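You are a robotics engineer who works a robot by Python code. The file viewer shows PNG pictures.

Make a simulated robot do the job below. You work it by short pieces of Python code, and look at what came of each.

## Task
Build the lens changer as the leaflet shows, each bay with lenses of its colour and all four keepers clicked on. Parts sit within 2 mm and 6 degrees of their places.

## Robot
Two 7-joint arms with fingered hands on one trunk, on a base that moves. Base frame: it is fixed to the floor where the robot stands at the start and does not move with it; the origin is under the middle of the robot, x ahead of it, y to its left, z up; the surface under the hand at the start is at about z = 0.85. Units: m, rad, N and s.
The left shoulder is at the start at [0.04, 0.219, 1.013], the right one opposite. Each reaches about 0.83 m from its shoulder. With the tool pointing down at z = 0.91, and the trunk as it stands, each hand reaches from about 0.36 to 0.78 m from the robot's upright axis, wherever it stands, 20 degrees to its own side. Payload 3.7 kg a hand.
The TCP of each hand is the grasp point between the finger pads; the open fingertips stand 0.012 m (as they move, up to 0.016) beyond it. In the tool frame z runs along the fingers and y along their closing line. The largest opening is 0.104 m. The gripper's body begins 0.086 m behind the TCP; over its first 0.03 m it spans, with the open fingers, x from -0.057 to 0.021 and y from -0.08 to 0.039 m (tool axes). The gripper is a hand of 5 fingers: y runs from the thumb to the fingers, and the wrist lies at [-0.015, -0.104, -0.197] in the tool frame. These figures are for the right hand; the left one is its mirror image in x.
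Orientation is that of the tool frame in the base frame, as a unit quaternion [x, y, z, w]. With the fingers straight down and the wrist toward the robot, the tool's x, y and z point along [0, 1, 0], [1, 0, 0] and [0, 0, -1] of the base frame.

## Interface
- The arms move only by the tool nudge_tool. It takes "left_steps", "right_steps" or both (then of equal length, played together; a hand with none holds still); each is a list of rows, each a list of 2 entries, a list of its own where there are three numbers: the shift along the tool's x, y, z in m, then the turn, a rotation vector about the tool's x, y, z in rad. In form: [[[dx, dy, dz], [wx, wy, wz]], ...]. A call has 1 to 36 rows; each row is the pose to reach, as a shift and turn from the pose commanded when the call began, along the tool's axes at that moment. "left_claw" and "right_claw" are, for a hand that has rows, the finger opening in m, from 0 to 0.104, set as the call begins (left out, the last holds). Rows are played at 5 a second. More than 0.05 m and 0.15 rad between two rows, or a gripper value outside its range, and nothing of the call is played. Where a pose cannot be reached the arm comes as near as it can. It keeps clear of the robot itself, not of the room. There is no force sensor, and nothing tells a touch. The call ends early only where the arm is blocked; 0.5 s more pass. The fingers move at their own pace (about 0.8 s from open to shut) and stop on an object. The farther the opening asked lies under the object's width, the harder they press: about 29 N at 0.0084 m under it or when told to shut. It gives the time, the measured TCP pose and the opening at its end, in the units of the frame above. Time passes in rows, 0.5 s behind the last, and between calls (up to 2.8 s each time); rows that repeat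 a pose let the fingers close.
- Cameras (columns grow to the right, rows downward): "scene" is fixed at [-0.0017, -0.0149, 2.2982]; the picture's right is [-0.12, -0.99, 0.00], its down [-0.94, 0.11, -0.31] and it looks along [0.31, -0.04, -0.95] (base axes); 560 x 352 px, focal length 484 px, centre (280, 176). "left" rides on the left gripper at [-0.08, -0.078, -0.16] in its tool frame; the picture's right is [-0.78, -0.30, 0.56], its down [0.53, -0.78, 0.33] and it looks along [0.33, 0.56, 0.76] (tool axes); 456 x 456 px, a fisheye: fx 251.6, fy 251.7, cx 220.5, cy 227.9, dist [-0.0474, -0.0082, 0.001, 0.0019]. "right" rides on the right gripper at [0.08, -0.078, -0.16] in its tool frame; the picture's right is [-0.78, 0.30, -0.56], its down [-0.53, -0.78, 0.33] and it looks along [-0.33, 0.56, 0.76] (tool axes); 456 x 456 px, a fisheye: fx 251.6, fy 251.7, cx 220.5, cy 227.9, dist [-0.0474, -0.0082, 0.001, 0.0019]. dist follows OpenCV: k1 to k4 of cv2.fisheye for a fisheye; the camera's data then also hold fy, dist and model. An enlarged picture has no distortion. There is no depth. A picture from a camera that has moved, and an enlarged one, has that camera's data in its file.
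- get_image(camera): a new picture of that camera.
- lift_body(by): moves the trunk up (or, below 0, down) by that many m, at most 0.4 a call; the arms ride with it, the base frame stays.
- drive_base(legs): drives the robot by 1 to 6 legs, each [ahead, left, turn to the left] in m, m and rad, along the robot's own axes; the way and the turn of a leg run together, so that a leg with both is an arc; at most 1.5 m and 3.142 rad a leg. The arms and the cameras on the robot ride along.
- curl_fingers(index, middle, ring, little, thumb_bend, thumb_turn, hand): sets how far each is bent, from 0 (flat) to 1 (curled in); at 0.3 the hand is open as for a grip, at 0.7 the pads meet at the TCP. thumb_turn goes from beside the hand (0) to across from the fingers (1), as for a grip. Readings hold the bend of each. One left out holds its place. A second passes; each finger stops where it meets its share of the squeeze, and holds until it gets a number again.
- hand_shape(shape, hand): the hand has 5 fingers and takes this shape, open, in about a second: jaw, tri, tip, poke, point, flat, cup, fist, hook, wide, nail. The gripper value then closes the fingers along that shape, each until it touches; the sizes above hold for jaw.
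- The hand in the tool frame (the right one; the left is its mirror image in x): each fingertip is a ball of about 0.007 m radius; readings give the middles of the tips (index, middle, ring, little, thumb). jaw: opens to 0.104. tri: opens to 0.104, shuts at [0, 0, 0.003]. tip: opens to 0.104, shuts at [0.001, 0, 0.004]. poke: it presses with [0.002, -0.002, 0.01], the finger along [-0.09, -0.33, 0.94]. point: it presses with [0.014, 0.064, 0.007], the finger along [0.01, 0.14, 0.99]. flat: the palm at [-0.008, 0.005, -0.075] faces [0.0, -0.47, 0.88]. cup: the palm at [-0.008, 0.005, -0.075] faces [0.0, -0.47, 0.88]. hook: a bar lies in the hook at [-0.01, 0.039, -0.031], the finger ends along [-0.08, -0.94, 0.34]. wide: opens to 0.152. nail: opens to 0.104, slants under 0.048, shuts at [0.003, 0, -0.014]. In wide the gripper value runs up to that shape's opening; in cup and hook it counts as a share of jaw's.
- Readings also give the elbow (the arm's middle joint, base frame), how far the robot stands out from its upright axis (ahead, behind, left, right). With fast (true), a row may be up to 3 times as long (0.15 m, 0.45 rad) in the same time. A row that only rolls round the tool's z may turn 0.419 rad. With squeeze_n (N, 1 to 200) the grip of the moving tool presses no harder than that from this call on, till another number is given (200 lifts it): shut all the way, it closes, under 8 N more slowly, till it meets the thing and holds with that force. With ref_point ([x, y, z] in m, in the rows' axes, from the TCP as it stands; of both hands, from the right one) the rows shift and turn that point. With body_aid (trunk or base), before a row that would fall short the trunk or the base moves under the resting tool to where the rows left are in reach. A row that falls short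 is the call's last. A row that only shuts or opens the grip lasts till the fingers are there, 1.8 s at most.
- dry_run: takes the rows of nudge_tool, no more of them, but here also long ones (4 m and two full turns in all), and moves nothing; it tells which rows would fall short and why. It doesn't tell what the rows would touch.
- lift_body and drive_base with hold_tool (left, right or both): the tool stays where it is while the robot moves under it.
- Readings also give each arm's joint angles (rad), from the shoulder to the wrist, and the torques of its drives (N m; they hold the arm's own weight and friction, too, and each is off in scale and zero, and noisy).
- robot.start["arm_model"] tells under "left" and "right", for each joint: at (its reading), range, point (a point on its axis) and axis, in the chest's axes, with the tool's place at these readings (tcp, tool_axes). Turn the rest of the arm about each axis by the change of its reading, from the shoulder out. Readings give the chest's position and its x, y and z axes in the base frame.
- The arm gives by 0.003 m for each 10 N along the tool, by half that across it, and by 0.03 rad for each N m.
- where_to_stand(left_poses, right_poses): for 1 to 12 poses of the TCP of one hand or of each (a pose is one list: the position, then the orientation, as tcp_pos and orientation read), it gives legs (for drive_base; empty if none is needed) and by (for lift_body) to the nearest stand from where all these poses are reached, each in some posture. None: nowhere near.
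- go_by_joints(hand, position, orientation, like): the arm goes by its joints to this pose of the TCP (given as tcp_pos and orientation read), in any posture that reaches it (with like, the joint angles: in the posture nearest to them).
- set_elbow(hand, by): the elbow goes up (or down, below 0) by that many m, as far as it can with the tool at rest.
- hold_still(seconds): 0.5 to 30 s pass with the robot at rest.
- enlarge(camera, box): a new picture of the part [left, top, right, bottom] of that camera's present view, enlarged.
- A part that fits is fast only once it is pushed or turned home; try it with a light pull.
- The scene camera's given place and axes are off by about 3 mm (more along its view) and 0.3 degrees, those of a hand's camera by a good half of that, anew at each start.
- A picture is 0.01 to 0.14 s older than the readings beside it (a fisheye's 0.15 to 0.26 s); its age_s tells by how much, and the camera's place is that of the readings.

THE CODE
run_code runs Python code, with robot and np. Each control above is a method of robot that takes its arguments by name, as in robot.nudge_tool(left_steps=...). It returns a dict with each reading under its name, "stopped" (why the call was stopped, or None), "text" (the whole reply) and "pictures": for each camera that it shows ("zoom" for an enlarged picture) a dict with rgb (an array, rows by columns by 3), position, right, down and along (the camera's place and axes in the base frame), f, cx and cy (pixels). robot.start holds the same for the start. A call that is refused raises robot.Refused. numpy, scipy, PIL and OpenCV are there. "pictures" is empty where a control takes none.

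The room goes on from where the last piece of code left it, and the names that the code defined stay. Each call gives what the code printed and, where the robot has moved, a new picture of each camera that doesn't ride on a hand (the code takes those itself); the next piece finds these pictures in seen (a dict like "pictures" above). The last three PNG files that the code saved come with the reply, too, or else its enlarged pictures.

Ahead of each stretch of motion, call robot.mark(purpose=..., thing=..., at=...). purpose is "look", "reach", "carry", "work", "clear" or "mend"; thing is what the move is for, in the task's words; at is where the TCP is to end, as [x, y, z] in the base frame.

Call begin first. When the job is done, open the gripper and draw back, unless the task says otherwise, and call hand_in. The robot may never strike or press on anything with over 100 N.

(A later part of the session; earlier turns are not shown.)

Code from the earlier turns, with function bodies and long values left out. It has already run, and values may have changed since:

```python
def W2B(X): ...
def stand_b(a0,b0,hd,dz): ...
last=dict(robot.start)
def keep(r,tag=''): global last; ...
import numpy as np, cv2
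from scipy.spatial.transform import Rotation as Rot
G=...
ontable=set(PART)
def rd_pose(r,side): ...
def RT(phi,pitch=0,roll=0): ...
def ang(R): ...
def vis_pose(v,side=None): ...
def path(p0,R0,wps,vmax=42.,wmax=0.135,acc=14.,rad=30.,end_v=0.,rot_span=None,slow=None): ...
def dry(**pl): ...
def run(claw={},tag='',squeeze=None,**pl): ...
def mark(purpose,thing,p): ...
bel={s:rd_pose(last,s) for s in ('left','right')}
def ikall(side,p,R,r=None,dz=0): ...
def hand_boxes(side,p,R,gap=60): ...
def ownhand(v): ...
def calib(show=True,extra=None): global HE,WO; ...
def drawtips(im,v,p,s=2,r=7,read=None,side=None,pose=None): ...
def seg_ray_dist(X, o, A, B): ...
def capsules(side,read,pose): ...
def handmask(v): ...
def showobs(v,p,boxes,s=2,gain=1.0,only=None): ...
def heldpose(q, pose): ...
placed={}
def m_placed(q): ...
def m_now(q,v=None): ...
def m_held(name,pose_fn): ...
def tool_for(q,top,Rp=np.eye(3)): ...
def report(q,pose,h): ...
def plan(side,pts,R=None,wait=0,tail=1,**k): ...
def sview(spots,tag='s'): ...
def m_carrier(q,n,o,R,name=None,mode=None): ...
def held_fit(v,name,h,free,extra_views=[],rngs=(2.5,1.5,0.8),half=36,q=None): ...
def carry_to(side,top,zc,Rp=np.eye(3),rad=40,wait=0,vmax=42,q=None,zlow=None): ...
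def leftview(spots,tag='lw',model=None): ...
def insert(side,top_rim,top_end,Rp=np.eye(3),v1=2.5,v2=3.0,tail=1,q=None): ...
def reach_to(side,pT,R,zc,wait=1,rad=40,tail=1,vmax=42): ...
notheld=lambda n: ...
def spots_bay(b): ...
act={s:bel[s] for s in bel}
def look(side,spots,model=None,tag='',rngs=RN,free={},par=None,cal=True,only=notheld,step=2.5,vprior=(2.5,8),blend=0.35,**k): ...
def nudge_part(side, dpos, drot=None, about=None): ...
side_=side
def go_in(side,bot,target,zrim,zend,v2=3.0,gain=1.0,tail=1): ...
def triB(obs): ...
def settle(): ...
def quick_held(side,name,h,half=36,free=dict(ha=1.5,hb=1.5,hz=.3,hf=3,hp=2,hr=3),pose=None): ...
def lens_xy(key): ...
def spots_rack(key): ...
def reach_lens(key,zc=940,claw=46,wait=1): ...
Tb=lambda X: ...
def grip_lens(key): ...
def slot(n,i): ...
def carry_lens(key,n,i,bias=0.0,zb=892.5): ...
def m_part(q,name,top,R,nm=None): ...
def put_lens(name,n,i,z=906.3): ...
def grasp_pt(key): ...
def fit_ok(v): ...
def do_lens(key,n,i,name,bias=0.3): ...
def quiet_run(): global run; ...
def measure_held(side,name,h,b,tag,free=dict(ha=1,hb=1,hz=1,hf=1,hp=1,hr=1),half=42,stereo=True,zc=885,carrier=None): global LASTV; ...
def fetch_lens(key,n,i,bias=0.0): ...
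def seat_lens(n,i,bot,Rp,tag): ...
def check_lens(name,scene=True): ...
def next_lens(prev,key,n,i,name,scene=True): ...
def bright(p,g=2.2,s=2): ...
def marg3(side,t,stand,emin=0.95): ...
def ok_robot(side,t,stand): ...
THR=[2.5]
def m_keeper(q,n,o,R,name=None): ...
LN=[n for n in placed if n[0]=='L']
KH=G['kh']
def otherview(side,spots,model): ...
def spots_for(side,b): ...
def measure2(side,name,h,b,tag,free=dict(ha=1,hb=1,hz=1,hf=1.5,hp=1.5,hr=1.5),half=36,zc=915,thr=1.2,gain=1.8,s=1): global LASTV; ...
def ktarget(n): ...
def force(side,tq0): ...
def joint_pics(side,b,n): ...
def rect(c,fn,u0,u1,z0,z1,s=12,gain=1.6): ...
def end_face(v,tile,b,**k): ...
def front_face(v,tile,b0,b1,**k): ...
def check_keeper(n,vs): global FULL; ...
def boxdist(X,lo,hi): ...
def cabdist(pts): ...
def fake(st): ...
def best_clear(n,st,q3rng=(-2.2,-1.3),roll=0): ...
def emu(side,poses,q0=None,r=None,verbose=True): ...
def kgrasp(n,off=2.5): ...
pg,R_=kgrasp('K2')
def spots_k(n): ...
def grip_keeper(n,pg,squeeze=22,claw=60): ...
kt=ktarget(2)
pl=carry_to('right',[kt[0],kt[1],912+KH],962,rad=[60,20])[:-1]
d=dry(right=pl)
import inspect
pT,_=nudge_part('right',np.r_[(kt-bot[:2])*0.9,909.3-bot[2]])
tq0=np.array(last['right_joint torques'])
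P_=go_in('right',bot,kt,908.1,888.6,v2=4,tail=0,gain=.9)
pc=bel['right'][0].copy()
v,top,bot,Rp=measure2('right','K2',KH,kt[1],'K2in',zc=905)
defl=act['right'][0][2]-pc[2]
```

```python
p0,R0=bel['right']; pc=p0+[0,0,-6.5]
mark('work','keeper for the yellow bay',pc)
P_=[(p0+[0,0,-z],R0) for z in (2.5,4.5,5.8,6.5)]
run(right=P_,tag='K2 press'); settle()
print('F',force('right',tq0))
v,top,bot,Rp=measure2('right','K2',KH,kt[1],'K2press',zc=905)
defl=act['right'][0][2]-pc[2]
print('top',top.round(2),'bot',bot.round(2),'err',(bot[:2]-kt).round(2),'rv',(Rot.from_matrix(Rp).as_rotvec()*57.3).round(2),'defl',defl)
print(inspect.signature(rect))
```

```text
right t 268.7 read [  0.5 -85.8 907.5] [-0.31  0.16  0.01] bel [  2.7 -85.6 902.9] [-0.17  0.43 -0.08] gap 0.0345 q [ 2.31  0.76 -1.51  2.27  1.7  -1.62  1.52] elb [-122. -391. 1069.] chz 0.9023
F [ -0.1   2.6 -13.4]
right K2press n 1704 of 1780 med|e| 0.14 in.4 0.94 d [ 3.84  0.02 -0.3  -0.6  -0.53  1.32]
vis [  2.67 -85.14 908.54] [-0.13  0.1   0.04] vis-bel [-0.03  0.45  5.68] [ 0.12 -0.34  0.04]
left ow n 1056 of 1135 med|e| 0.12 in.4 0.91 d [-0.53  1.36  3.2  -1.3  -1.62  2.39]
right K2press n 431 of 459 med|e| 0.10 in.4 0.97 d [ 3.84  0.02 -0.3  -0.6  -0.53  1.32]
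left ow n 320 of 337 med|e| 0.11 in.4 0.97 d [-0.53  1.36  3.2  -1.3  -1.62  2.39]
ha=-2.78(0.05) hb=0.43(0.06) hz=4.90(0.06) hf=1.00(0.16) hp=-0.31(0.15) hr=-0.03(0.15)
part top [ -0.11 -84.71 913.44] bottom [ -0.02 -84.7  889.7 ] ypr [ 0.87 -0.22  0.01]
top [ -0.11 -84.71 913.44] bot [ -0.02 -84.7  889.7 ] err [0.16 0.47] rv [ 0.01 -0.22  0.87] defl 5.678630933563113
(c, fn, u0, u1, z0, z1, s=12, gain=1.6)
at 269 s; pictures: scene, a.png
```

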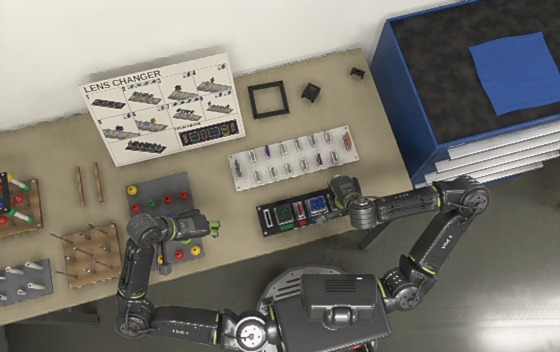

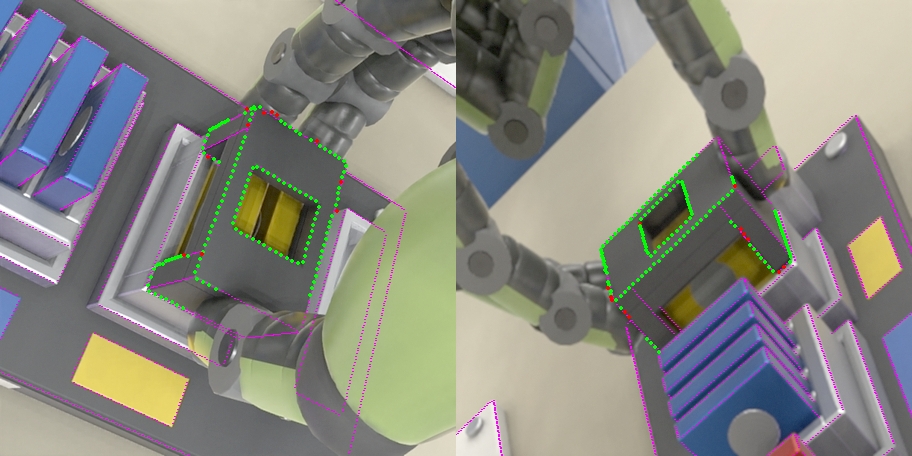

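```python
p0,R0=bel['right']   # actual pose under load; commanded is p0-defl
pc=p0-[0,0,defl]
mark('work','keeper for the yellow bay',p0+[0,0,4.5])
# rows are relative to the commanded pose, which bel stands for
P_=[(p0+[0,0,z],R0) for z in (-1.6,-2.6,-2.6,0.5,4,7,9,10.2)]
run(right=P_,tag='K2 pull'); settle()
print('F',force('right',tq0))
vb=LASTV
v,top,bot,Rp=measure2('right','K2',KH,kt[1],'K2pull',zc=905,free=dict(ha=1,hb=1,hz=1.5,hf=1.5,hp=1.5,hr=1.5))
print('top',top.round(2),'bot',bot.round(2))
print({k:round(G[k],2) for k in G if k.startswith('C2')})
```

```text
right t 271.1 read [  0.8 -84.1 911.7] [-0.31  0.5  -0.13] bel [  2.7 -85.1 918.7] [-0.16  0.32 -0.04] gap 0.0346 q [ 2.32  0.75 -1.5   2.25  1.72 -1.63  1.5 ] elb [-123. -392. 1069.] chz 0.9037
F [-1.1  0.7  1. ]
right K2pull n 1515 of 1583 med|e| 0.13 in.4 0.95 d [ 5.4   0.36 -1.    1.32  0.13  4.03]
vis [  3.06 -84.36 912.66] [-0.11  0.54 -0.11] vis-bel [ 0.4   0.78 -6.07] [-0.06  0.22  0.05]
left ow n 1048 of 1145 med|e| 0.12 in.4 0.93 d [-0.35  3.2   3.62 -1.96 -0.79  2.22]
right K2pull n 412 of 441 med|e| 0.10 in.4 0.99 d [ 5.4   0.36 -1.    1.32  0.13  4.03]
left ow n 340 of 357 med|e| 0.11 in.4 0.97 d [-0.35  3.2   3.62 -1.96 -0.79  2.22]
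ha=-2.81(0.04) hb=0.29(0.06) hz=4.15(0.06) hf=1.27(0.15) hp=-0.26(0.15) hr=-0.19(0.15)
part top [  0.29 -84.06 916.84] bottom [  0.17 -84.18 893.1 ] ypr [ 1.16  0.28 -0.28]
top [  0.29 -84.06 916.84] bot [  0.17 -84.18 893.1 ]
{'C2a': 199.79, 'C2b': 298.98, 'C2f': -84.12, 'C2A': -0.09, 'C2B': -85.15, 'C2Z': 888.2, 'C2F': -0.2, 'C2P': 0, 'C2R': 0}
at 272 s; pictures: scene, a.png
```

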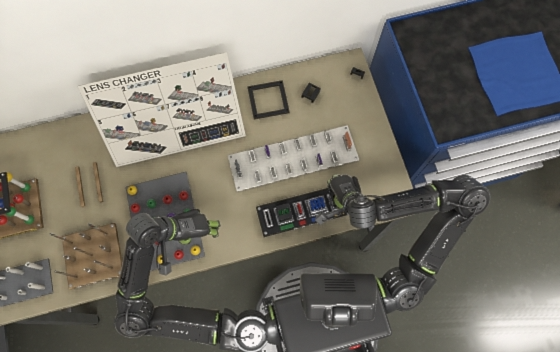

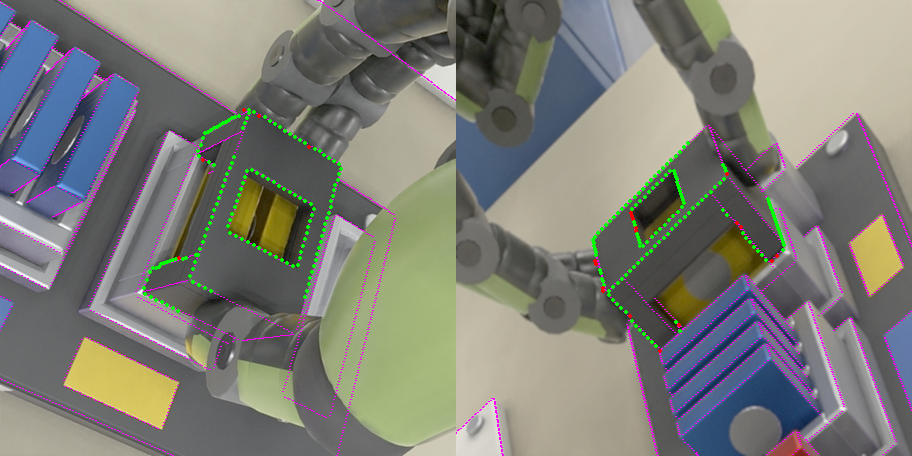

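```python
ims=[]
for (vv,ev,mh) in (vb,LASTV):
    e=ev[0]
    ims.append(end_face(e,e.tiles[0],-85.15+9.5,s=10,gain=2.0))
    ims.append(end_face(vv,vv.tiles[-1],-85.15+9.5,s=10,gain=2.0))
print([type(i) for i in ims], [len(x[0].tiles) for x in (vb,LASTV)])
from PIL import Image
ims=[i if isinstance(i,Image.Image) else Image.fromarray(i) for i in ims]
w,h=ims[0].size; o=Image.new('RGB',(2*w,2*h))
for i,im in enumerate(ims): o.paste(im,((i//2)*w,(i%2)*h))
o.save('a.png')
```

```text
[<class 'PIL.Image.Image'>, <class 'PIL.Image.Image'>, <class 'PIL.Image.Image'>, <class 'PIL.Image.Image'>] [6, 6]
at 272 s; pictures: a.png
```

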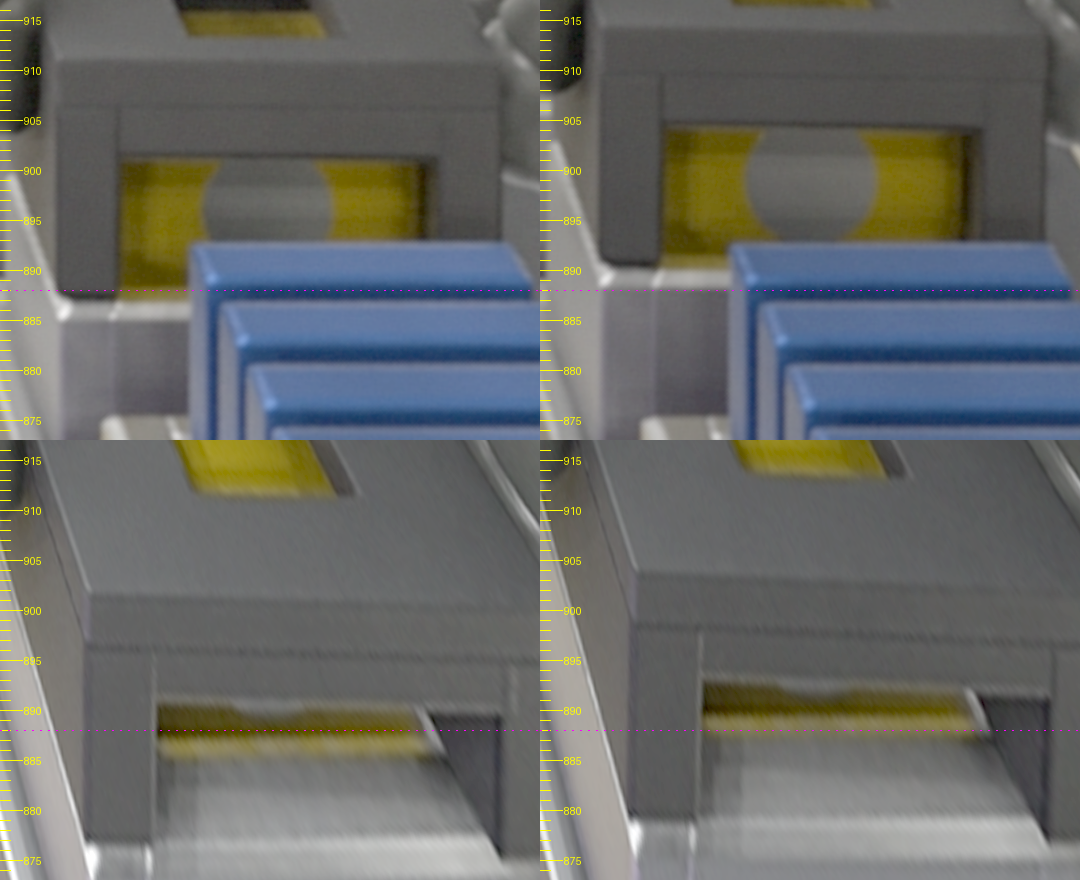

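```python
p0,R0=bel['right']
pe=p0+[-0.3,-0.6,-4.6]
mark('work','keeper for the yellow bay',pe)
run(right=[(p0+(pe-p0)*x,R0) for x in (.4,.8,1.0)],tag='K2 back')
print('F',force('right',tq0))
p0,R0=bel['right']
pT=np.array([p0[0]+10,p0[1],966])
mark('clear','keeper for the yellow bay',pT)
run(right=plan('right',[[p0[0],p0[1],950],pT],wait=2,rad=10,vmax=20,acc=8,tail=0),claw={'right':60},tag='K2 release')
placed['K2']=1; G.update(K2A=-0.1,K2B=-84.9,K2Z=913.5,K2F=0.9,K2P=0,K2R=0)
print({k:round(G[k],2) for k in G if k.startswith('K')})
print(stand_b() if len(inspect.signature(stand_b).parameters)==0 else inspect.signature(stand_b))
```

```text
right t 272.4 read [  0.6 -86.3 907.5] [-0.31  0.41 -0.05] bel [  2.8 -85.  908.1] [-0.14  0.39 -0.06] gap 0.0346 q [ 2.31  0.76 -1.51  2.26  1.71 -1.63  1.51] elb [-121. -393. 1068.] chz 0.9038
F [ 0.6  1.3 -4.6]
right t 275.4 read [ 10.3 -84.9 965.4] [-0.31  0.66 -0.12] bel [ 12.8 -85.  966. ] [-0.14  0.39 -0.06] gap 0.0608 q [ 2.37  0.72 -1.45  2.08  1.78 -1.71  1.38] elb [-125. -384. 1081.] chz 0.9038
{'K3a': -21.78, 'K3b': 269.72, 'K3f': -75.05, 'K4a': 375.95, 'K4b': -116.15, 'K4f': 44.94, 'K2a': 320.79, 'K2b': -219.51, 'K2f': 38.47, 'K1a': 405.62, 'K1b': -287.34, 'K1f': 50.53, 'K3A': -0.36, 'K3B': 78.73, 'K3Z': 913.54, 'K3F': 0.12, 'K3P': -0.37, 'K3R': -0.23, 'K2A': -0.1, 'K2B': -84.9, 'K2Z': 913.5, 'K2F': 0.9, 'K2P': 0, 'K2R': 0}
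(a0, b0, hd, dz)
at 275 s; pictures: scene
```

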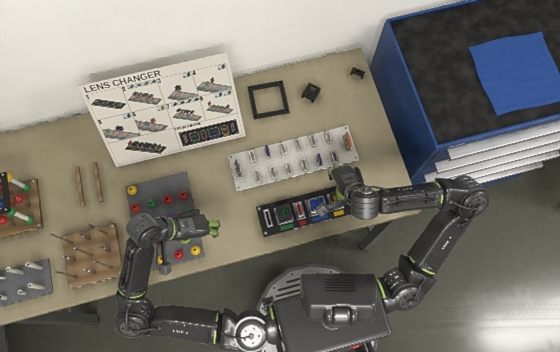

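```python
print({k:last[k] for k in last if 'chest' in k or 'base' in k})
pg4,R4=kgrasp(4) if False else kgrasp('K4')
print(pg4,ang(R4),G['K4f'],ktarget(4),ktarget(1))
for st in [(-340,32,0,-0.108),(-300,32,0,-0.108),(-285,32,0,-0.108),(-270,32,0,-0.108)]:
    print(st)
    p0,R0=bel['right']; p0=p0+[st[0]+340,0,0]
    P_=path(p0,R0,([[pg4[0],pg4[1],966],pg4],R4))
    out=emu('right',P_,r=fake(st))
    kt4=ktarget(4); pT=np.r_[kt4+[2.8,0],909]
    P2=path(pg4,R4,([[pg4[0],pg4[1],950],[pT[0],pT[1],950],pT],RT(0)))
    out2=emu('right',P2,q0=out[-1][0],r=fake(st))
```

```text
{'chest position': [0.0003, -0.154, 0.9038], 'chest axes': [[0.9901, 0.1405, -0.0002], [-0.1405, 0.9901, -0.0009], [0.0001, 0.0009, 1.0]]}
[ 377.7238 -114.3847  874.7384] [44.94  0.    0.  ] 44.93905512846377 [  0.6428 -25.0071] [-0.1814 29.8184]
(-340, 32, 0, -0.108)
end q [ 1.82  0.07 -1.4   0.1   1.85 -1.36 -0.74] elbow [   7. -187.  987.] max err 0.0422 min margin 0.06 min cab 64.0 end cab 141.0 min elbow z 987
end q [ 1.56 -0.27 -0.69  0.33  2.56 -1.92 -2.93] elbow [  3. -90. 917.] max err 1.1302 min margin 0.00 min cab 142.0 end cab 237.0 min elbow z 621
(-300, 32, 0, -0.108)
end q [ 2.04 -0.4  -1.39  0.03  1.81 -1.74 -1.91] elbow [  -8.  -43. 1036.] max err 0.5541 min margin 0.00 min cab 32.0 end cab 285.0 min elbow z 1030
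end q [ 1.86 -0.09 -1.14  0.73  1.96 -2.01 -3.  ] elbow [  38. -138. 1002.] max err 0.9591 min margin 0.00 min cab 186.0 end cab 186.0 min elbow z 644
(-285, 32, 0, -0.108)
end q [ 1.8   0.37 -1.41  0.73  1.79 -1.3  -0.4 ] elbow [  49. -281.  978.] max err 0.0000 min margin 0.31 min cab 23.0 end cab 41.0 min elbow z 978
end q [ 2.4   0.54 -1.45  2.3   1.83 -1.62  1.78] elbow [ -55. -330. 1114.] max err 0.0000 min margin 0.22 min cab 15.0 end cab 113.0 min elbow z 983
(-270, 32, 0, -0.108)
end q [ 1.8   0.44 -1.41  0.87  1.78 -1.29 -0.33] elbow [  56. -302.  977.] max err 0.0000 min margin 0.31 min cab 14.0 end cab 20.0 min elbow z 977
end q [ 2.42  0.53 -1.43  2.32  1.87 -1.62  1.82] elbow [ -46. -328. 1121.] max err 0.0000 min margin 0.19 min cab 5.0 end cab 113.0 min elbow z 981
at 275 s; pictures: none, as the robot has not moved
```

```python
def trial(st,n,bay,zc=960,q0=None):
    pg,R=kgrasp(n)
    p0,R0=bel['right']; p0=p0+[st[0]+340,st[1]-32,(st[3]+0.108)*1000]
    P_=path(p0,R0,([[pg[0],pg[1],max(zc,min(p0[2],zc+20))],pg],R))
    out=emu('right',P_,r=fake(st),verbose=False,q0=q0)
    kt_=ktarget(bay); pT=np.r_[kt_+[2.8,0],909]
    P2=path(pg,R,([[pg[0],pg[1],zc],[pT[0],pT[1],zc],pT],RT(0)))
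    out2=emu('right',P2,q0=out[-1][0],r=fake(st),verbose=False)
    f=lambda o:'err %.3f marg %.2f cab %3.0f @%d/%d'%(max(x[1] for x in o),min(x[3] for x in o),min(cabdist(x[2]) for x in o),np.argmin([cabdist(x[2]) for x in o]),len(o))
    print(st,n,'|',f(out),'q4 %.2f'%out[-1][0][3],'elb',out[-1][2][3].round(0),'|',f(out2))
    return out,out2
for st in [(-285,32,0,-0.108),(-285,45,0,-0.108),(-280,55,0,-0.108),(-275,70,0,-0.108),(-285,32,0,-0.08),(-280,45,0,-0.08),(-280,45,0,-0.05)]:
    o=trial(st,'K4',4)
```

```text
(-285, 32, 0, -0.108) K4 | err 0.000 marg 0.31 cab  23 @6/14 q4 0.73 elb [  49. -281.  978.] | err 0.000 marg 0.22 cab  20 @6/17
(-285, 45, 0, -0.108) K4 | err 0.000 marg 0.31 cab  29 @5/14 q4 0.72 elb [  47. -274.  978.] | err 0.000 marg 0.19 cab  24 @6/17
(-280, 55, 0, -0.108) K4 | err 0.000 marg 0.31 cab  30 @5/14 q4 0.77 elb [  48. -276.  977.] | err 0.000 marg 0.17 cab  24 @6/17
(-275, 70, 0, -0.108) K4 | err 0.000 marg 0.31 cab  33 @5/14 q4 0.81 elb [  47. -274.  975.] | err 0.000 marg 0.13 cab  26 @6/17
(-285, 32, 0, -0.08) K4 | err 0.000 marg 0.31 cab  31 @14/15 q4 0.81 elb [  48. -293.  991.] | err 0.000 marg 0.15 cab  24 @5/17
(-280, 45, 0, -0.08) K4 | err 0.000 marg 0.31 cab  31 @14/15 q4 0.85 elb [  48. -292.  990.] | err 0.000 marg 0.11 cab  24 @5/17
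(-280, 45, 0, -0.05) K4 | err 0.000 marg 0.31 cab  26 @14/15 q4 0.91 elb [  47. -301. 1006.] | err 0.000 marg 0.04 cab  28 @0/17
at 275 s; pictures: none, as the robot has not moved
```

```python
pg4,R4=kgrasp('K4')
mark('reach','keeper for the blue bay',pg4)
before={s:rd_pose(last,s) for s in ('left','right')}
r=keep(robot.drive_base(legs=[[0.055,0,0]]),'drive K4')
def follow(before):
    for s in ('left','right'):
        p1,R1=rd_pose(last,s); p0,R0=before[s]; D=R1@R0.T
        bel[s]=(bel[s][0]+p1-p0,D@bel[s][1]); act[s]=bel[s]
        print(s,(p1-p0).round(1),(Rot.from_matrix(D).as_rotvec()*57.3).round(2),'bel',bel[s][0].round(1))
follow(before)
print(last['chest position'],last['chest axes'][0],W2B(np.array(last['chest position']))*1000)
ph=pg4+[0,0,34]
p0=bel['right'][0]
def slow(Pd,S): return np.minimum(12+0.9*S,6+0.75*(S[-1]-S))
P_=plan('right',[[pg4[0]-25,pg4[1],955],ph],R4,rad=45,slow=slow,vmax=42,rot_span=(0,1))
out=emu('right',P_)
print(len(P_),[p.round(0).tolist() for p,_ in P_])
print(dry(right=P_))
```

```text
left [56.2 -0.4 -1.2] [0. 0. 0.] bel [ 35.3 324.6 962.1]
right [55.9 -3.8 -1.3] [0. 0. 0.] bel [ 68.7 -88.8 964.7]
[0.056, -0.1481, 0.9025] [0.9901, 0.1406, -0.0009] [-285.1426   31.0732  902.5   ]
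end q [ 1.87  0.3  -1.41  0.59  1.81 -1.37 -0.46] elbow [  48. -261.  999.] max err 0.0000 min margin 0.31 min cab 10.0 end cab 63.0 min elbow z 999
14 [[76.0, -89.0, 964.0], [95.0, -91.0, 964.0], [127.0, -94.0, 963.0], [165.0, -97.0, 961.0], [202.0, -101.0, 960.0], [238.0, -104.0, 959.0], [276.0, -107.0, 958.0], [308.0, -110.0, 957.0], [334.0, -112.0, 952.0], [354.0, -114.0, 940.0], [369.0, -114.0, 924.0], [375.0, -114.0, 913.0], [378.0, -114.0, 909.0], [378.0, -114.0, 909.0]]
dry: every row is in reach
right fingertips at the last pose, as now bent (base frame): [[0.745, -0.162, 0.904], [0.758, -0.172, 0.904], [0.745, -0.217, 0.963], [0.754, -0.225, 0.97], [0.707, -0.227, 0.905]]
{'stopped': None, 'text': 'every row is in reach\nright fingertips at the last pose, as now bent (base frame): [[0.745, -0.162, 0.904], [0.758, -0.172, 0.904], [0.745, -0.217, 0.963], [0.754, -0.225, 0.97], [0.707, -0.227, 0.905]]', 'every row is in reach': '', 'right fingertips at the last pose, as now bent (base frame)': [[0.745, -0.162, 0.904], [0.758, -0.172, 0.904], [0.745, -0.217, 0.963], [0.754, -0.225, 0.97], [0.707, -0.227, 0.905]], 'pictures': {}}
at 277 s; pictures: scene
```

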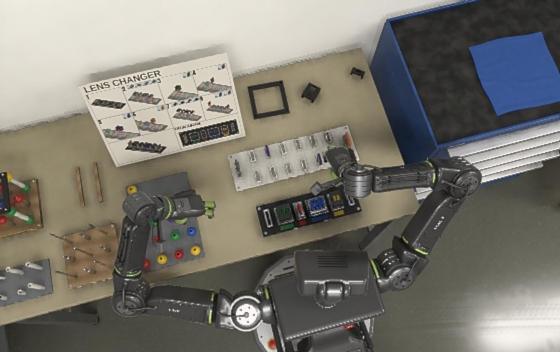

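```python
for kw,mid in [(dict(rot_span=(0,1)),[[pg4[0]-25,pg4[1],955]]),(dict(),[[pg4[0]-25,pg4[1],955]]),(dict(rot_span=(0,1)),[[230,-75,960],[pg4[0]-25,pg4[1]+8,950]]),(dict(),[[230,-75,960],[pg4[0]-25,pg4[1]+8,950]])]:
    P_=plan('right',mid+[ph],R4,rad=45,slow=slow,vmax=42,**kw)
    out=emu('right',P_,verbose=False); print(kw,[int(cabdist(o[2])) for o in out],[round(ang(R)[0]) for _,R in P_])
print(last['right_elbow'] if 'right_elbow' in last else [k for k in last], W2B(np.array(last['right_elbow']))*1000)
```

```text
{'rot_span': (0, 1)} [85, 77, 62, 46, 31, 18, 10, 17, 33, 49, 59, 62, 63, 63] [0, 3, 7, 14, 21, 28, 35, 40, 44, 45, 45, 45, 45, 45]
{} [85, 76, 61, 44, 28, 16, 15, 26, 41, 55, 61, 63, 63] [0, 2, 7, 13, 20, 27, 33, 37, 41, 43, 45, 45, 45]
{'rot_span': (0, 1)} [85, 73, 58, 45, 34, 21, 10, 9, 17, 31, 47, 57, 62, 63, 63] [1, 6, 13, 21, 28, 36, 43, 45, 45, 45, 45, 45, 45, 45, 45]
{} [86, 77, 62, 46, 31, 21, 19, 28, 42, 54, 61, 63, 63] [0, 2, 7, 13, 19, 26, 33, 37, 41, 43, 45, 45, 45]
[0.3233, -0.5262, 1.0864] [ -74.3539 -381.2095 1086.4   ]
at 277 s; pictures: none, as the robot has not moved
```

```python
for kw,mid in [(dict(rot_span=(1,2)),[[170,-85,965],[pg4[0]-25,pg4[1]+4,950]]),(dict(rot_span=(1,3)),[[150,-85,965],[pg4[0]-25,pg4[1]+4,950]]),(dict(rot_span=(1,3)),[[120,-88,965],[pg4[0]-25,pg4[1],950]])]:
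    P_=plan('right',mid+[ph],R4,rad=45,slow=slow,vmax=42,**kw)
    out=emu('right',P_,verbose=False); print(kw,[int(cabdist(o[2])) for o in out],[round(ang(R)[0]) for _,R in P_],'q4',[round(o[0][3],2) for o in out],max(o[1] for o in out))
```

```text
{'rot_span': (1, 2)} [87, 80, 71, 60, 46, 34, 24, 17, 17, 28, 46, 57, 62, 63, 63] [0, 0, 0, 0, 6, 13, 20, 28, 35, 41, 45, 45, 45, 45, 45] q4 [np.float64(2.06), np.float64(2.01), np.float64(1.91), np.float64(1.79), np.float64(1.68), np.float64(1.58), np.float64(1.46), np.float64(1.33), np.float64(1.16), np.float64(0.95), np.float64(0.75), np.float64(0.65), np.float64(0.6), np.float64(0.59), np.float64(0.59)] 7.77236179858335e-06
{'rot_span': (1, 3)} [87, 80, 71, 59, 43, 30, 21, 19, 27, 40, 53, 61, 63, 63] [0, 0, 0, 2, 8, 15, 22, 29, 35, 40, 43, 44, 45, 45] q4 [np.float64(2.06), np.float64(2.01), np.float64(1.92), np.float64(1.8), np.float64(1.68), np.float64(1.54), np.float64(1.38), np.float64(1.2), np.float64(1.0), np.float64(0.82), np.float64(0.68), np.float64(0.61), np.float64(0.59), np.float64(0.59)] 7.238882408390701e-06
{'rot_span': (1, 3)} [86, 79, 67, 50, 34, 21, 15, 21, 37, 52, 60, 63, 63] [0, 0, 1, 7, 14, 22, 29, 35, 40, 43, 44, 45, 45] q4 [np.float64(2.06), np.float64(2.0), np.float64(1.9), np.float64(1.78), np.float64(1.64), np.float64(1.47), np.float64(1.26), np.float64(1.05), np.float64(0.84), np.float64(0.69), np.float64(0.61), np.float64(0.59), np.float64(0.59)] 6.96976175280953e-06
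at 277 s; pictures: none, as the robot has not moved
```

```python
P_=plan('right',[[200,-85,962],[pg4[0]-25,pg4[1]+4,950],ph],R4,rad=45,slow=slow,vmax=40)
out=emu('right',P_)
mark('reach','keeper for the blue bay',pg4)
run(right=P_,claw={'right':60},tag='R above K4'); settle()
v=look('right',spots_k('K4'),tag='aK4')
side_(*[showobs(v,t,m_now(G),1,gain=1.5) for t in v.tiles[:3]]).save('a.png')
```

```text
end q [ 1.87  0.3  -1.4   0.59  1.81 -1.37 -0.46] elbow [  48. -261.  998.] max err 0.0000 min margin 0.31 min cab 15.0 end cab 63.0 min elbow z 998
right t 280.4 read [ 374.9 -114.3  907.7] [44.73  0.4   0.11] bel [ 377.7 -114.4  908.7] [44.94  0.    0.  ] gap 0.0604 q [ 1.86  0.31 -1.37  0.63  1.77 -1.38 -0.42] elb [  44. -269.  992.] chz 0.9006
right aK4 n 362 of 416 med|e| 0.07 in.4 0.99 d [ 2.24  2.49 -2.72 -1.93 -5.32 -0.14]
vis [ 376.24 -112.49  908.76] [44.8   0.23 -0.05] vis-bel [-1.48  1.9   0.02] [-0.2   0.13 -0.14]
at 281 s; pictures: scene, a.png
```

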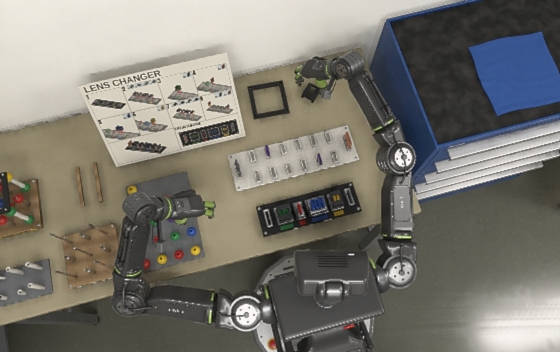

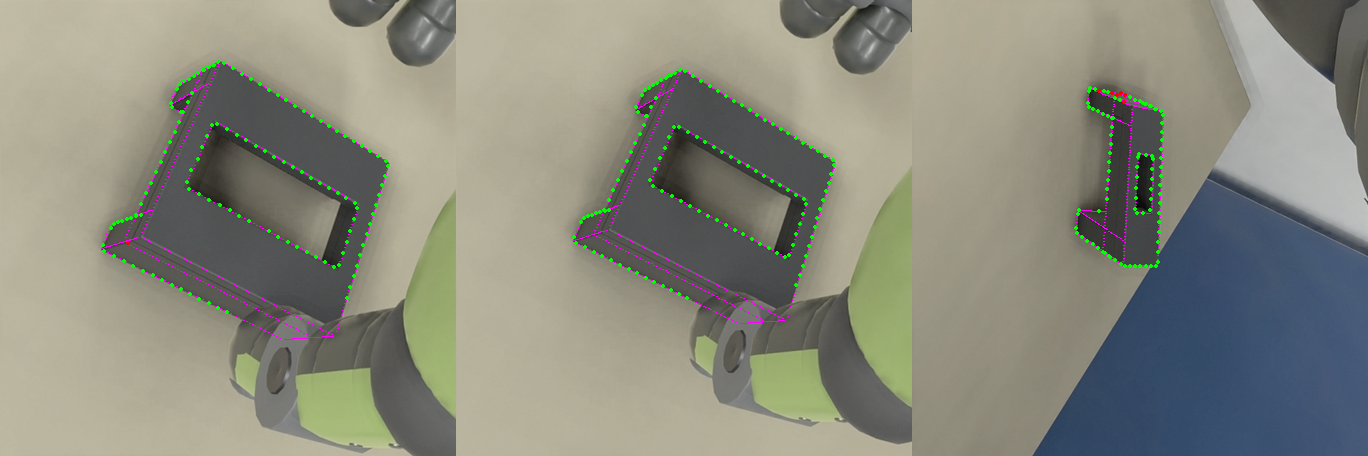

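```python
mark('reach','keeper for the blue bay',pg4)
grip_keeper('K4',pg4)
print(last['right_finger_gap'],{k:round(G[k],2) for k in ('ha','hb','hz','hf','hp','hr')})
```

```text
right t 282.2 read [ 376.2 -115.6  874.2] [44.73  0.4   0.11] bel [ 377.7 -114.4  874.7] [44.89  0.08 -0.02] gap 0.0604 q [ 1.81  0.37 -1.41  0.74  1.78 -1.31 -0.39] elb [  46. -284.  980.] chz 0.9037
right t 283.9 read [ 376.  -115.6  874. ] [44.73  0.33  0.25] bel [ 377.7 -114.4  874.7] [44.89  0.08 -0.02] gap 0.0354 q [ 1.81  0.37 -1.41  0.74  1.78 -1.31 -0.39] elb [  45. -287.  978.] chz 0.9036
[[0.0075, 0.0246, 0.0044], [-0.008, 0.0255, 0.0043], [-0.0247, -0.0064, -0.0598], [-0.0352, -0.0064, -0.0669], [0.0, -0.028, 0.0032]]
right gK4 n 92 of 108 med|e| 0.08 in.4 0.93 d [ 2.43  2.44 -1.77  0.34 -5.39  2.67]
vis [ 377.77 -113.98  875.47] [44.93  0.12 -0.13] vis-bel [0.04 0.41 0.73] [-0.11 -0.05  0.04]
right gK4 n 403 of 428 med|e| 0.07 in.4 0.98 d [ 2.43  2.44 -1.77  0.34 -5.39  2.67]
ha=-2.66(0.10) hb=-0.13(0.10) hz=2.47(0.21) hf=-0.79(0.12) hp=-0.20(0.19) hr=-0.06(0.21)
part top [ 375.98 -115.94  877.94] bottom [ 376.06 -115.97  854.2 ] ypr [44.15 -0.08 -0.19]
0.0354 {'ha': -2.66, 'hb': -0.13, 'hz': 2.47, 'hf': -0.79, 'hp': -0.2, 'hr': -0.06}
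at 284 s; pictures: scene, b.png
```

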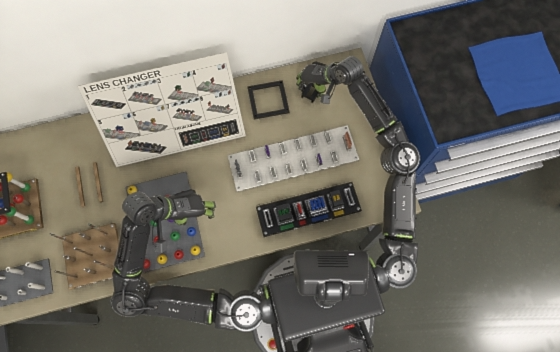

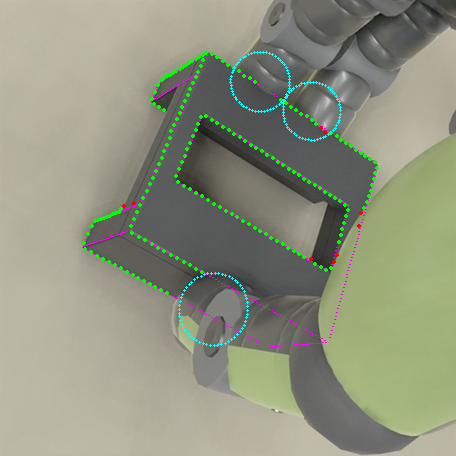

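```python
kt=ktarget(4)
topT=np.r_[kt,913.0+KH]
pT,RTt=tool_for(G,topT,np.eye(3)); p0=bel['right'][0]
def slow2(Pd,S): return np.minimum(8+0.9*S,5+0.75*(S[-1]-S))
P_=plan('right',[[p0[0]-12,p0[1]+2,948],[pT[0]+8,pT[1],952],pT],RTt,rad=[40,14],rot_span=(1,2),vmax=42,slow=slow2)[:-1]
out=emu('right',P_); print([int(cabdist(o[2])) for o in out]); print([p.round(0).tolist() for p,_ in P_])
d=dry(right=P_)
assert 'every row' in d['text']
mark('carry','keeper for the blue bay',pT)
run(right=P_,tag='K4 hover'); settle()
v,top,bot,Rp=measure2('right','K4',KH,kt[1],'K4hover',zc=920)
print('kt',kt,'bot',bot.round(2),'err',(bot[:2]-kt).round(2),'rv',(Rot.from_matrix(Rp).as_rotvec()*57.3).round(2))
```

```text
end q [ 2.42  0.55 -1.41  2.23  1.87 -1.66  1.7 ] elbow [ -62. -332. 1118.] max err 0.0000 min margin 0.28 min cab 11.0 end cab 118.0 min elbow z 983
[44, 50, 57, 46, 25, 11, 13, 23, 37, 53, 72, 91, 108, 119, 119, 118]
[[377.0, -114.0, 883.0], [373.0, -113.0, 903.0], [366.0, -112.0, 928.0], [349.0, -108.0, 944.0], [322.0, -101.0, 948.0], [286.0, -92.0, 949.0], [248.0, -83.0, 949.0], [209.0, -74.0, 950.0], [171.0, -64.0, 950.0], [133.0, -55.0, 951.0], [95.0, -45.0, 951.0], [59.0, -37.0, 951.0], [31.0, -30.0, 952.0], [12.0, -26.0, 948.0], [5.0, -25.0, 939.0], [3.0, -25.0, 935.0]]
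dry: every row is in reach
right fingertips at the last pose, as now bent (base frame): [[0.372, -0.151, 0.93], [0.374, -0.167, 0.93], [0.346, -0.189, 0.994], [0.346, -0.2, 1.001], [0.321, -0.167, 0.931]]
right t 288.4 read [  1.4 -25.9 933.7] [0.74 0.48 0.04] bel [  3.5 -24.8 934.6] [0.79 0.2  0.06] gap 0.0345 q [ 2.42  0.54 -1.41  2.22  1.88 -1.66  1.7 ] elb [ -62. -333. 1121.] chz 0.9037
right K4hover n 1315 of 1438 med|e| 0.11 in.4 0.93 d [ 3.76  0.8  -1.07 -0.51  1.01 -0.18]
vis [  3.74 -24.8  935.95] [ 0.76  0.51 -0.06] vis-bel [0.28 0.04 1.33] [-0.12  0.31 -0.03]
left ow n 1249 of 1352 med|e| 0.13 in.4 0.95 d [ 0.33  2.29  2.8  -1.91 -0.83  0.91]
right K4hover n 534 of 557 med|e| 0.11 in.4 0.97 d [ 3.76  0.8  -1.07 -0.51  1.01 -0.18]
left ow n 525 of 535 med|e| 0.12 in.4 0.93 d [ 0.33  2.29  2.8  -1.91 -0.83  0.91]
ha=-2.47(0.03) hb=-0.25(0.05) hz=1.94(0.05) hf=-0.15(0.08) hp=-0.03(0.11) hr=0.45(0.08)
part top [  1.29 -25.08 937.91] bottom [  1.09 -24.92 914.18] ypr [0.61 0.48 0.39]
kt [  0.6428 -25.0071] bot [  1.09 -24.92 914.18] err [0.44 0.08] rv [0.39 0.49 0.61]
at 289 s; pictures: scene, a.png
```

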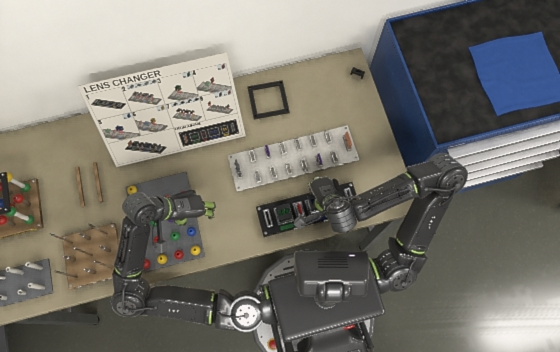

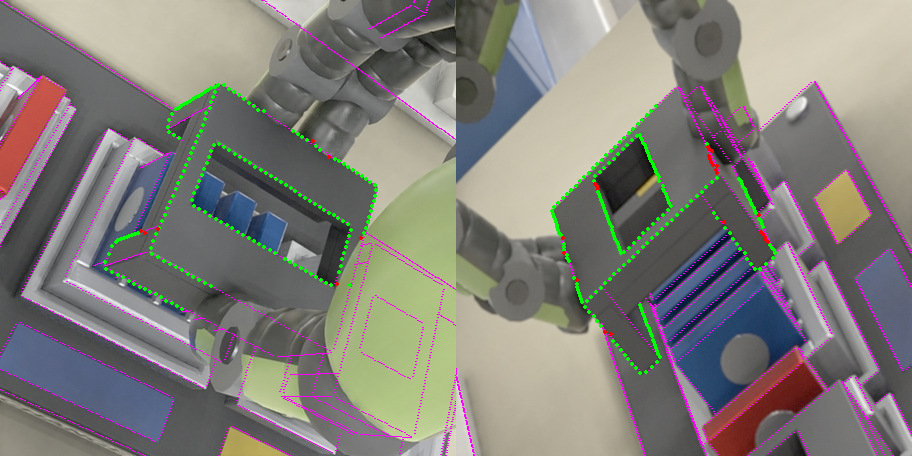

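```python
print({x:(round(G[x+'A'],2),round(G[x+'B'],2)) for x in LN if x[1]=='b'},G['C4A'],G['C4B'],G['C4F'])
tq0=np.array(last['right_joint torques'])
P_=go_in('right',bot,kt,909,888.6,v2=4,tail=0,gain=.9)
mark('carry','keeper for the blue bay',P_[-1][0])
run(right=P_,tag='K4 in'); settle(); pc=bel['right'][0].copy()
print('F',force('right',tq0))
v,top,bot,Rp=measure2('right','K4',KH,kt[1],'K4in',zc=905)
defl=act['right'][0][2]-pc[2]
print('top',top.round(2),'bot',bot.round(2),'err',(bot[:2]-kt).round(2),'rv',(Rot.from_matrix(Rp).as_rotvec()*57.3).round(2),'defl',defl)
```

```text
{'Lb0': (0.37, -41.09), 'Lb1': (0.76, -30.2), 'Lb2': (0.71, -19.17), 'Lb3': (0.44, -8.62)} 0.7189386488238195 -25.15847070098816 0.1
right t 291.0 read [  0.7 -25.3 910.9] [0.74 0.48 0.04] bel [  3.3 -24.9 910.4] [0.78 0.31 0.02] gap 0.0345 q [ 2.39  0.53 -1.43  2.29  1.84 -1.63  1.76] elb [ -53. -332. 1113.] chz 0.9038
F [-0.2  1.8 -3.5]
right K4in n 1281 of 1393 med|e| 0.10 in.4 0.92 d [ 3.93  0.68  0.03 -2.05 -0.45  0.15]
vis [  3.18 -24.12 912.15] [ 0.75  0.45 -0.06] vis-bel [-0.16  0.76  1.78] [-0.09  0.14 -0.02]
left ow n 1108 of 1235 med|e| 0.13 in.4 0.95 d [ 0.27  2.34  2.81 -2.04 -0.76  1.06]
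right K4in n 563 of 593 med|e| 0.10 in.4 0.90 d [ 3.93  0.68  0.03 -2.05 -0.45  0.15]
left ow n 494 of 508 med|e| 0.12 in.4 0.93 d [ 0.27  2.34  2.81 -2.04 -0.76  1.06]
ha=-2.41(0.03) hb=-0.31(0.05) hz=2.27(0.05) hf=-0.17(0.08) hp=-0.00(0.11) hr=-0.41(0.09)
part top [  0.79 -24.46 914.44] bottom [  0.61 -24.66 890.7 ] ypr [ 0.58  0.44 -0.47]
top [  0.79 -24.46 914.44] bot [  0.61 -24.66 890.7 ] err [-0.03  0.35] rv [-0.47  0.44  0.59] defl 1.7774889863371754
at 292 s; pictures: scene, a.png
```

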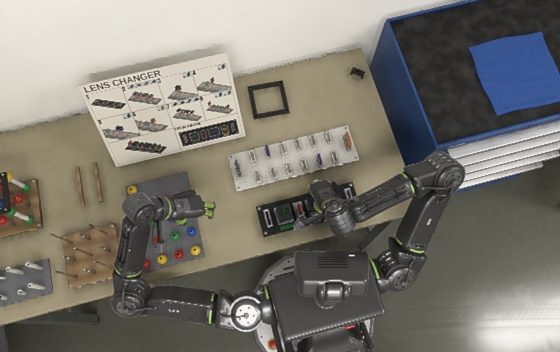

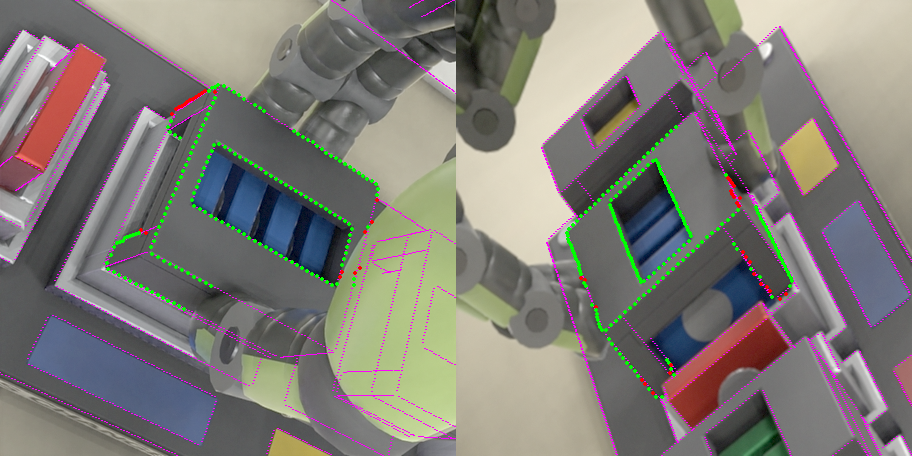

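```python
p0,R0=bel['right']; pc=p0+[0,0,-defl-6.8]
mark('work','keeper for the blue bay',p0+[0,0,-1.5])
P_=[(p0+[0,0,-z],R0) for z in (2.2,4.4,6.0,6.8)]
run(right=P_,tag='K4 press'); settle()
print('F',force('right',tq0))
v,top,bot,Rp=measure2('right','K4',KH,kt[1],'K4press',zc=905)
defl=act['right'][0][2]-pc[2]
print('top',top.round(2),'bot',bot.round(2),'err',(bot[:2]-kt).round(2),'rv',(Rot.from_matrix(Rp).as_rotvec()*57.3).round(2),'defl',defl)
```

```text
right t 292.4 read [  2.1 -25.3 909.4] [0.42 0.06 0.25] bel [  3.2 -24.1 905.3] [ 0.77  0.36 -0.01] gap 0.0349 q [ 2.38  0.53 -1.43  2.3   1.83 -1.63  1.78] elb [ -52. -331. 1111.] chz 0.9029
F [  0.9   3.6 -14.6]
right K4press n 1274 of 1383 med|e| 0.10 in.4 0.93 d [ 6.08 -0.22 -1.66 -1.47 -0.4  -0.61]
vis [  3.38 -24.01 910.17] [0.63 0.1  0.11] vis-bel [0.2  0.1  4.82] [ 0.12 -0.25 -0.14]
left ow n 1102 of 1231 med|e| 0.12 in.4 0.96 d [-1.18  2.28  3.67 -0.85 -2.46  1.  ]
right K4press n 586 of 614 med|e| 0.10 in.4 0.91 d [ 6.08 -0.22 -1.66 -1.47 -0.4  -0.61]
left ow n 501 of 519 med|e| 0.14 in.4 0.94 d [-1.18  2.28  3.67 -0.85 -2.46  1.  ]
ha=-2.92(0.03) hb=-0.89(0.05) hz=3.34(0.05) hf=0.05(0.09) hp=-0.12(0.12) hr=-0.39(0.09)
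part top [  0.48 -24.94 913.52] bottom [  0.49 -25.06 889.78] ypr [ 0.68 -0.02 -0.29]
top [  0.48 -24.94 913.52] bot [  0.49 -25.06 889.78] err [-0.15 -0.05] rv [-0.29 -0.02  0.68] defl 6.597409042167669
at 293 s; pictures: scene, a.png
```

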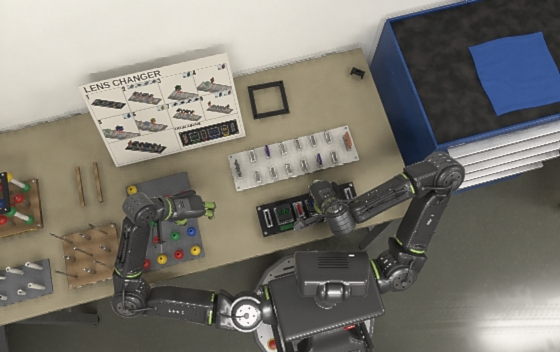

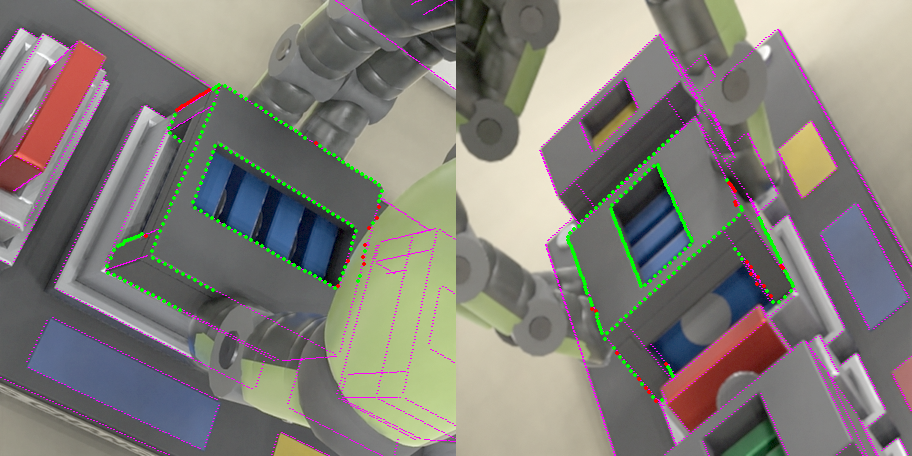

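```python
p0,R0=bel['right']
mark('work','keeper for the blue bay',p0+[0,0,4.5])
P_=[(p0+[0,0,z],R0) for z in (-1.3,-1.8,1.5,5,8,10.2,11.4)]
run(right=P_,tag='K4 pull'); settle()
print('F',force('right',tq0))
vb=LASTV
v,top,bot,Rp=measure2('right','K4',KH,kt[1],'K4pull',zc=905,free=dict(ha=1,hb=1,hz=1.5,hf=1.5,hp=1.5,hr=1.5))
print('top',top.round(2),'bot',bot.round(2))
def cmp_pull(b):
    ims=[]
    for (vv,ev,mh) in (vb,LASTV):
        e=ev[0]
        ims.append(end_face(e,e.tiles[0],b,s=9,gain=2.0)); ims.append(end_face(vv,vv.tiles[-1],b,s=9,gain=2.0))
    w,h=ims[0].size; o=Image.new('RGB',(2*w,2*h))
    for i,im in enumerate(ims): o.paste(im,((i//2)*w,(i%2)*h))
    o.save('b.png')
cmp_pull(kt[1]+23)
```

```text
right t 294.6 read [  1.7 -24.7 912.2] [ 0.58  0.41 -0.05] bel [  3.4 -24.  921.6] [0.72 0.27 0.03] gap 0.0342 q [ 2.39  0.53 -1.43  2.28  1.84 -1.64  1.76] elb [ -52. -334. 1110.] chz 0.9023
F [0.  0.1 1.8]
right K4pull n 1252 of 1370 med|e| 0.10 in.4 0.93 d [ 3.91  0.34 -1.23 -0.45 -0.38  0.62]
vis [  3.75 -24.43 913.72] [ 0.77  0.5  -0.06] vis-bel [ 0.38 -0.42 -7.85] [-0.1   0.23  0.05]
left ow n 1074 of 1212 med|e| 0.12 in.4 0.93 d [-0.19  2.88  3.81 -0.47 -2.    2.92]
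right K4pull n 551 of 579 med|e| 0.10 in.4 0.92 d [ 3.91  0.34 -1.23 -0.45 -0.38  0.62]
left ow n 504 of 519 med|e| 0.13 in.4 0.90 d [-0.19  2.88  3.81 -0.47 -2.    2.92]
ha=-2.79(0.03) hb=-0.45(0.05) hz=2.02(0.05) hf=-0.16(0.09) hp=0.25(0.11) hr=-0.52(0.09)
part top [  0.99 -24.92 915.76] bottom [  0.69 -25.16 892.03] ypr [ 0.62  0.75 -0.58]
top [  0.99 -24.92 915.76] bot [  0.69 -25.16 892.03]
at 295 s; pictures: scene, a.png, b.png
```

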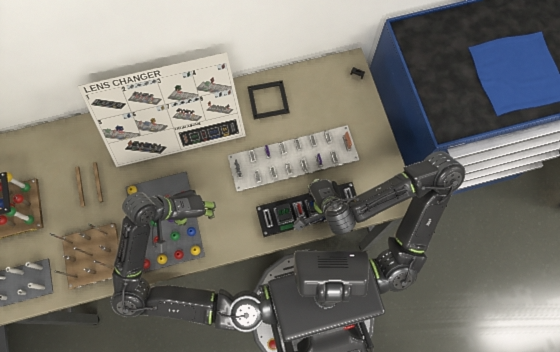

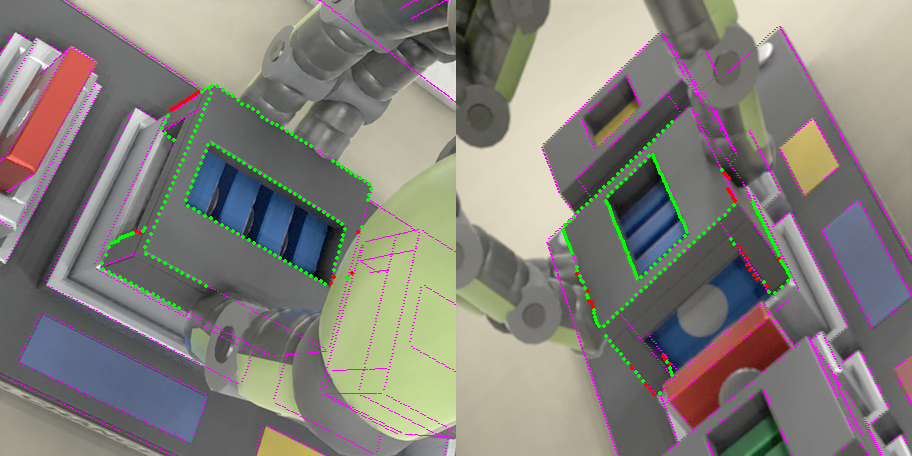

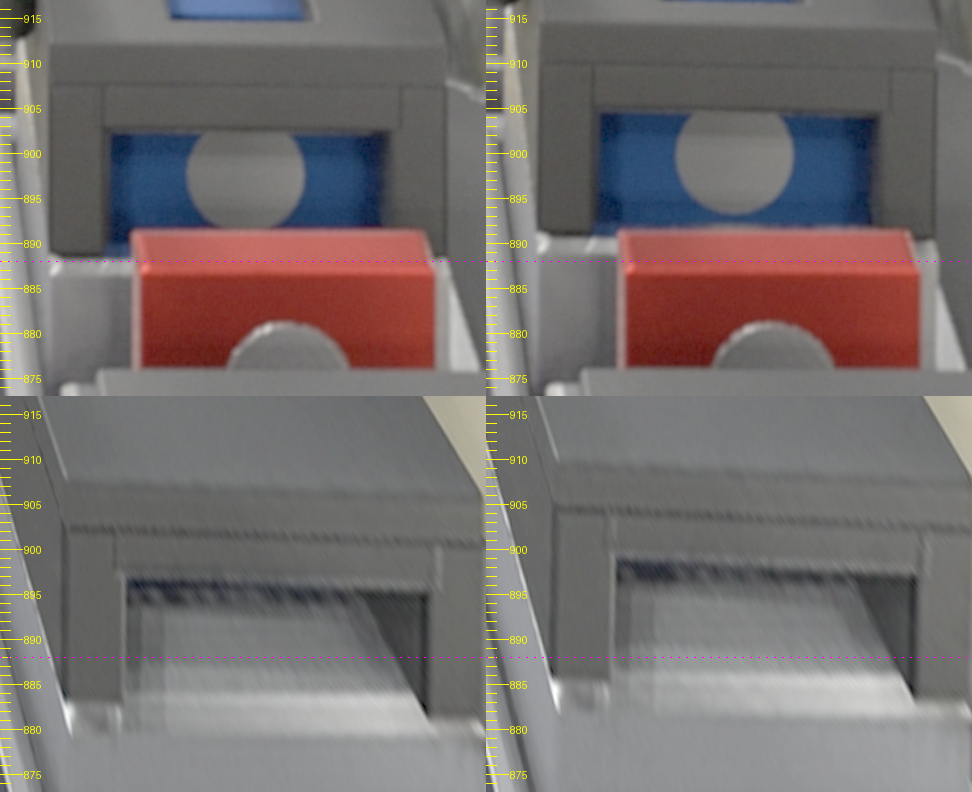

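```python
p0,R0=bel['right']
pe=p0+[-0.3,0,-3.8]
mark('work','keeper for the blue bay',pe)
run(right=[(p0+(pe-p0)*x,R0) for x in (.4,.8,1.0)],tag='K4 back')
print('F',force('right',tq0))
p0,R0=bel['right']
pT=np.array([p0[0]+14,p0[1]-6,958])
mark('clear','keeper for the blue bay',pT)
run(right=plan('right',[[p0[0],p0[1],945],pT],wait=2,rad=10,vmax=20,acc=8,tail=0),claw={'right':60},tag='K4 release')
placed['K4']=1; G.update(K4A=0.5,K4B=-25.0,K4Z=913.5,K4F=0.6,K4P=0,K4R=0)
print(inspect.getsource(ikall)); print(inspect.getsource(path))
```

```text
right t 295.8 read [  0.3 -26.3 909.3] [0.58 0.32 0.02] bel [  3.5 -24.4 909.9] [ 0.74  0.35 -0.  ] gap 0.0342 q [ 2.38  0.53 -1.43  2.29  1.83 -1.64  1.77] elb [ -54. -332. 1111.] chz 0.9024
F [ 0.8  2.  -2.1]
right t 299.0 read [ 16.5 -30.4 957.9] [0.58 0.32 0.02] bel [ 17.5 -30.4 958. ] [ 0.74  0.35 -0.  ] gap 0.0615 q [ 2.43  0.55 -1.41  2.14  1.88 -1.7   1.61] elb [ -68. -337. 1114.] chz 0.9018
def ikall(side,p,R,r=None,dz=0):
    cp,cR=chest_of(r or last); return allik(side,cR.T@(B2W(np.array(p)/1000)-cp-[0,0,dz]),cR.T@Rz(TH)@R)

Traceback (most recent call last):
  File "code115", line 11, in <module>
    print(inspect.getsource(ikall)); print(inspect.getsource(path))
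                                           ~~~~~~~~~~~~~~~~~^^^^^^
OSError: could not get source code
at 299 s; pictures: scene
```

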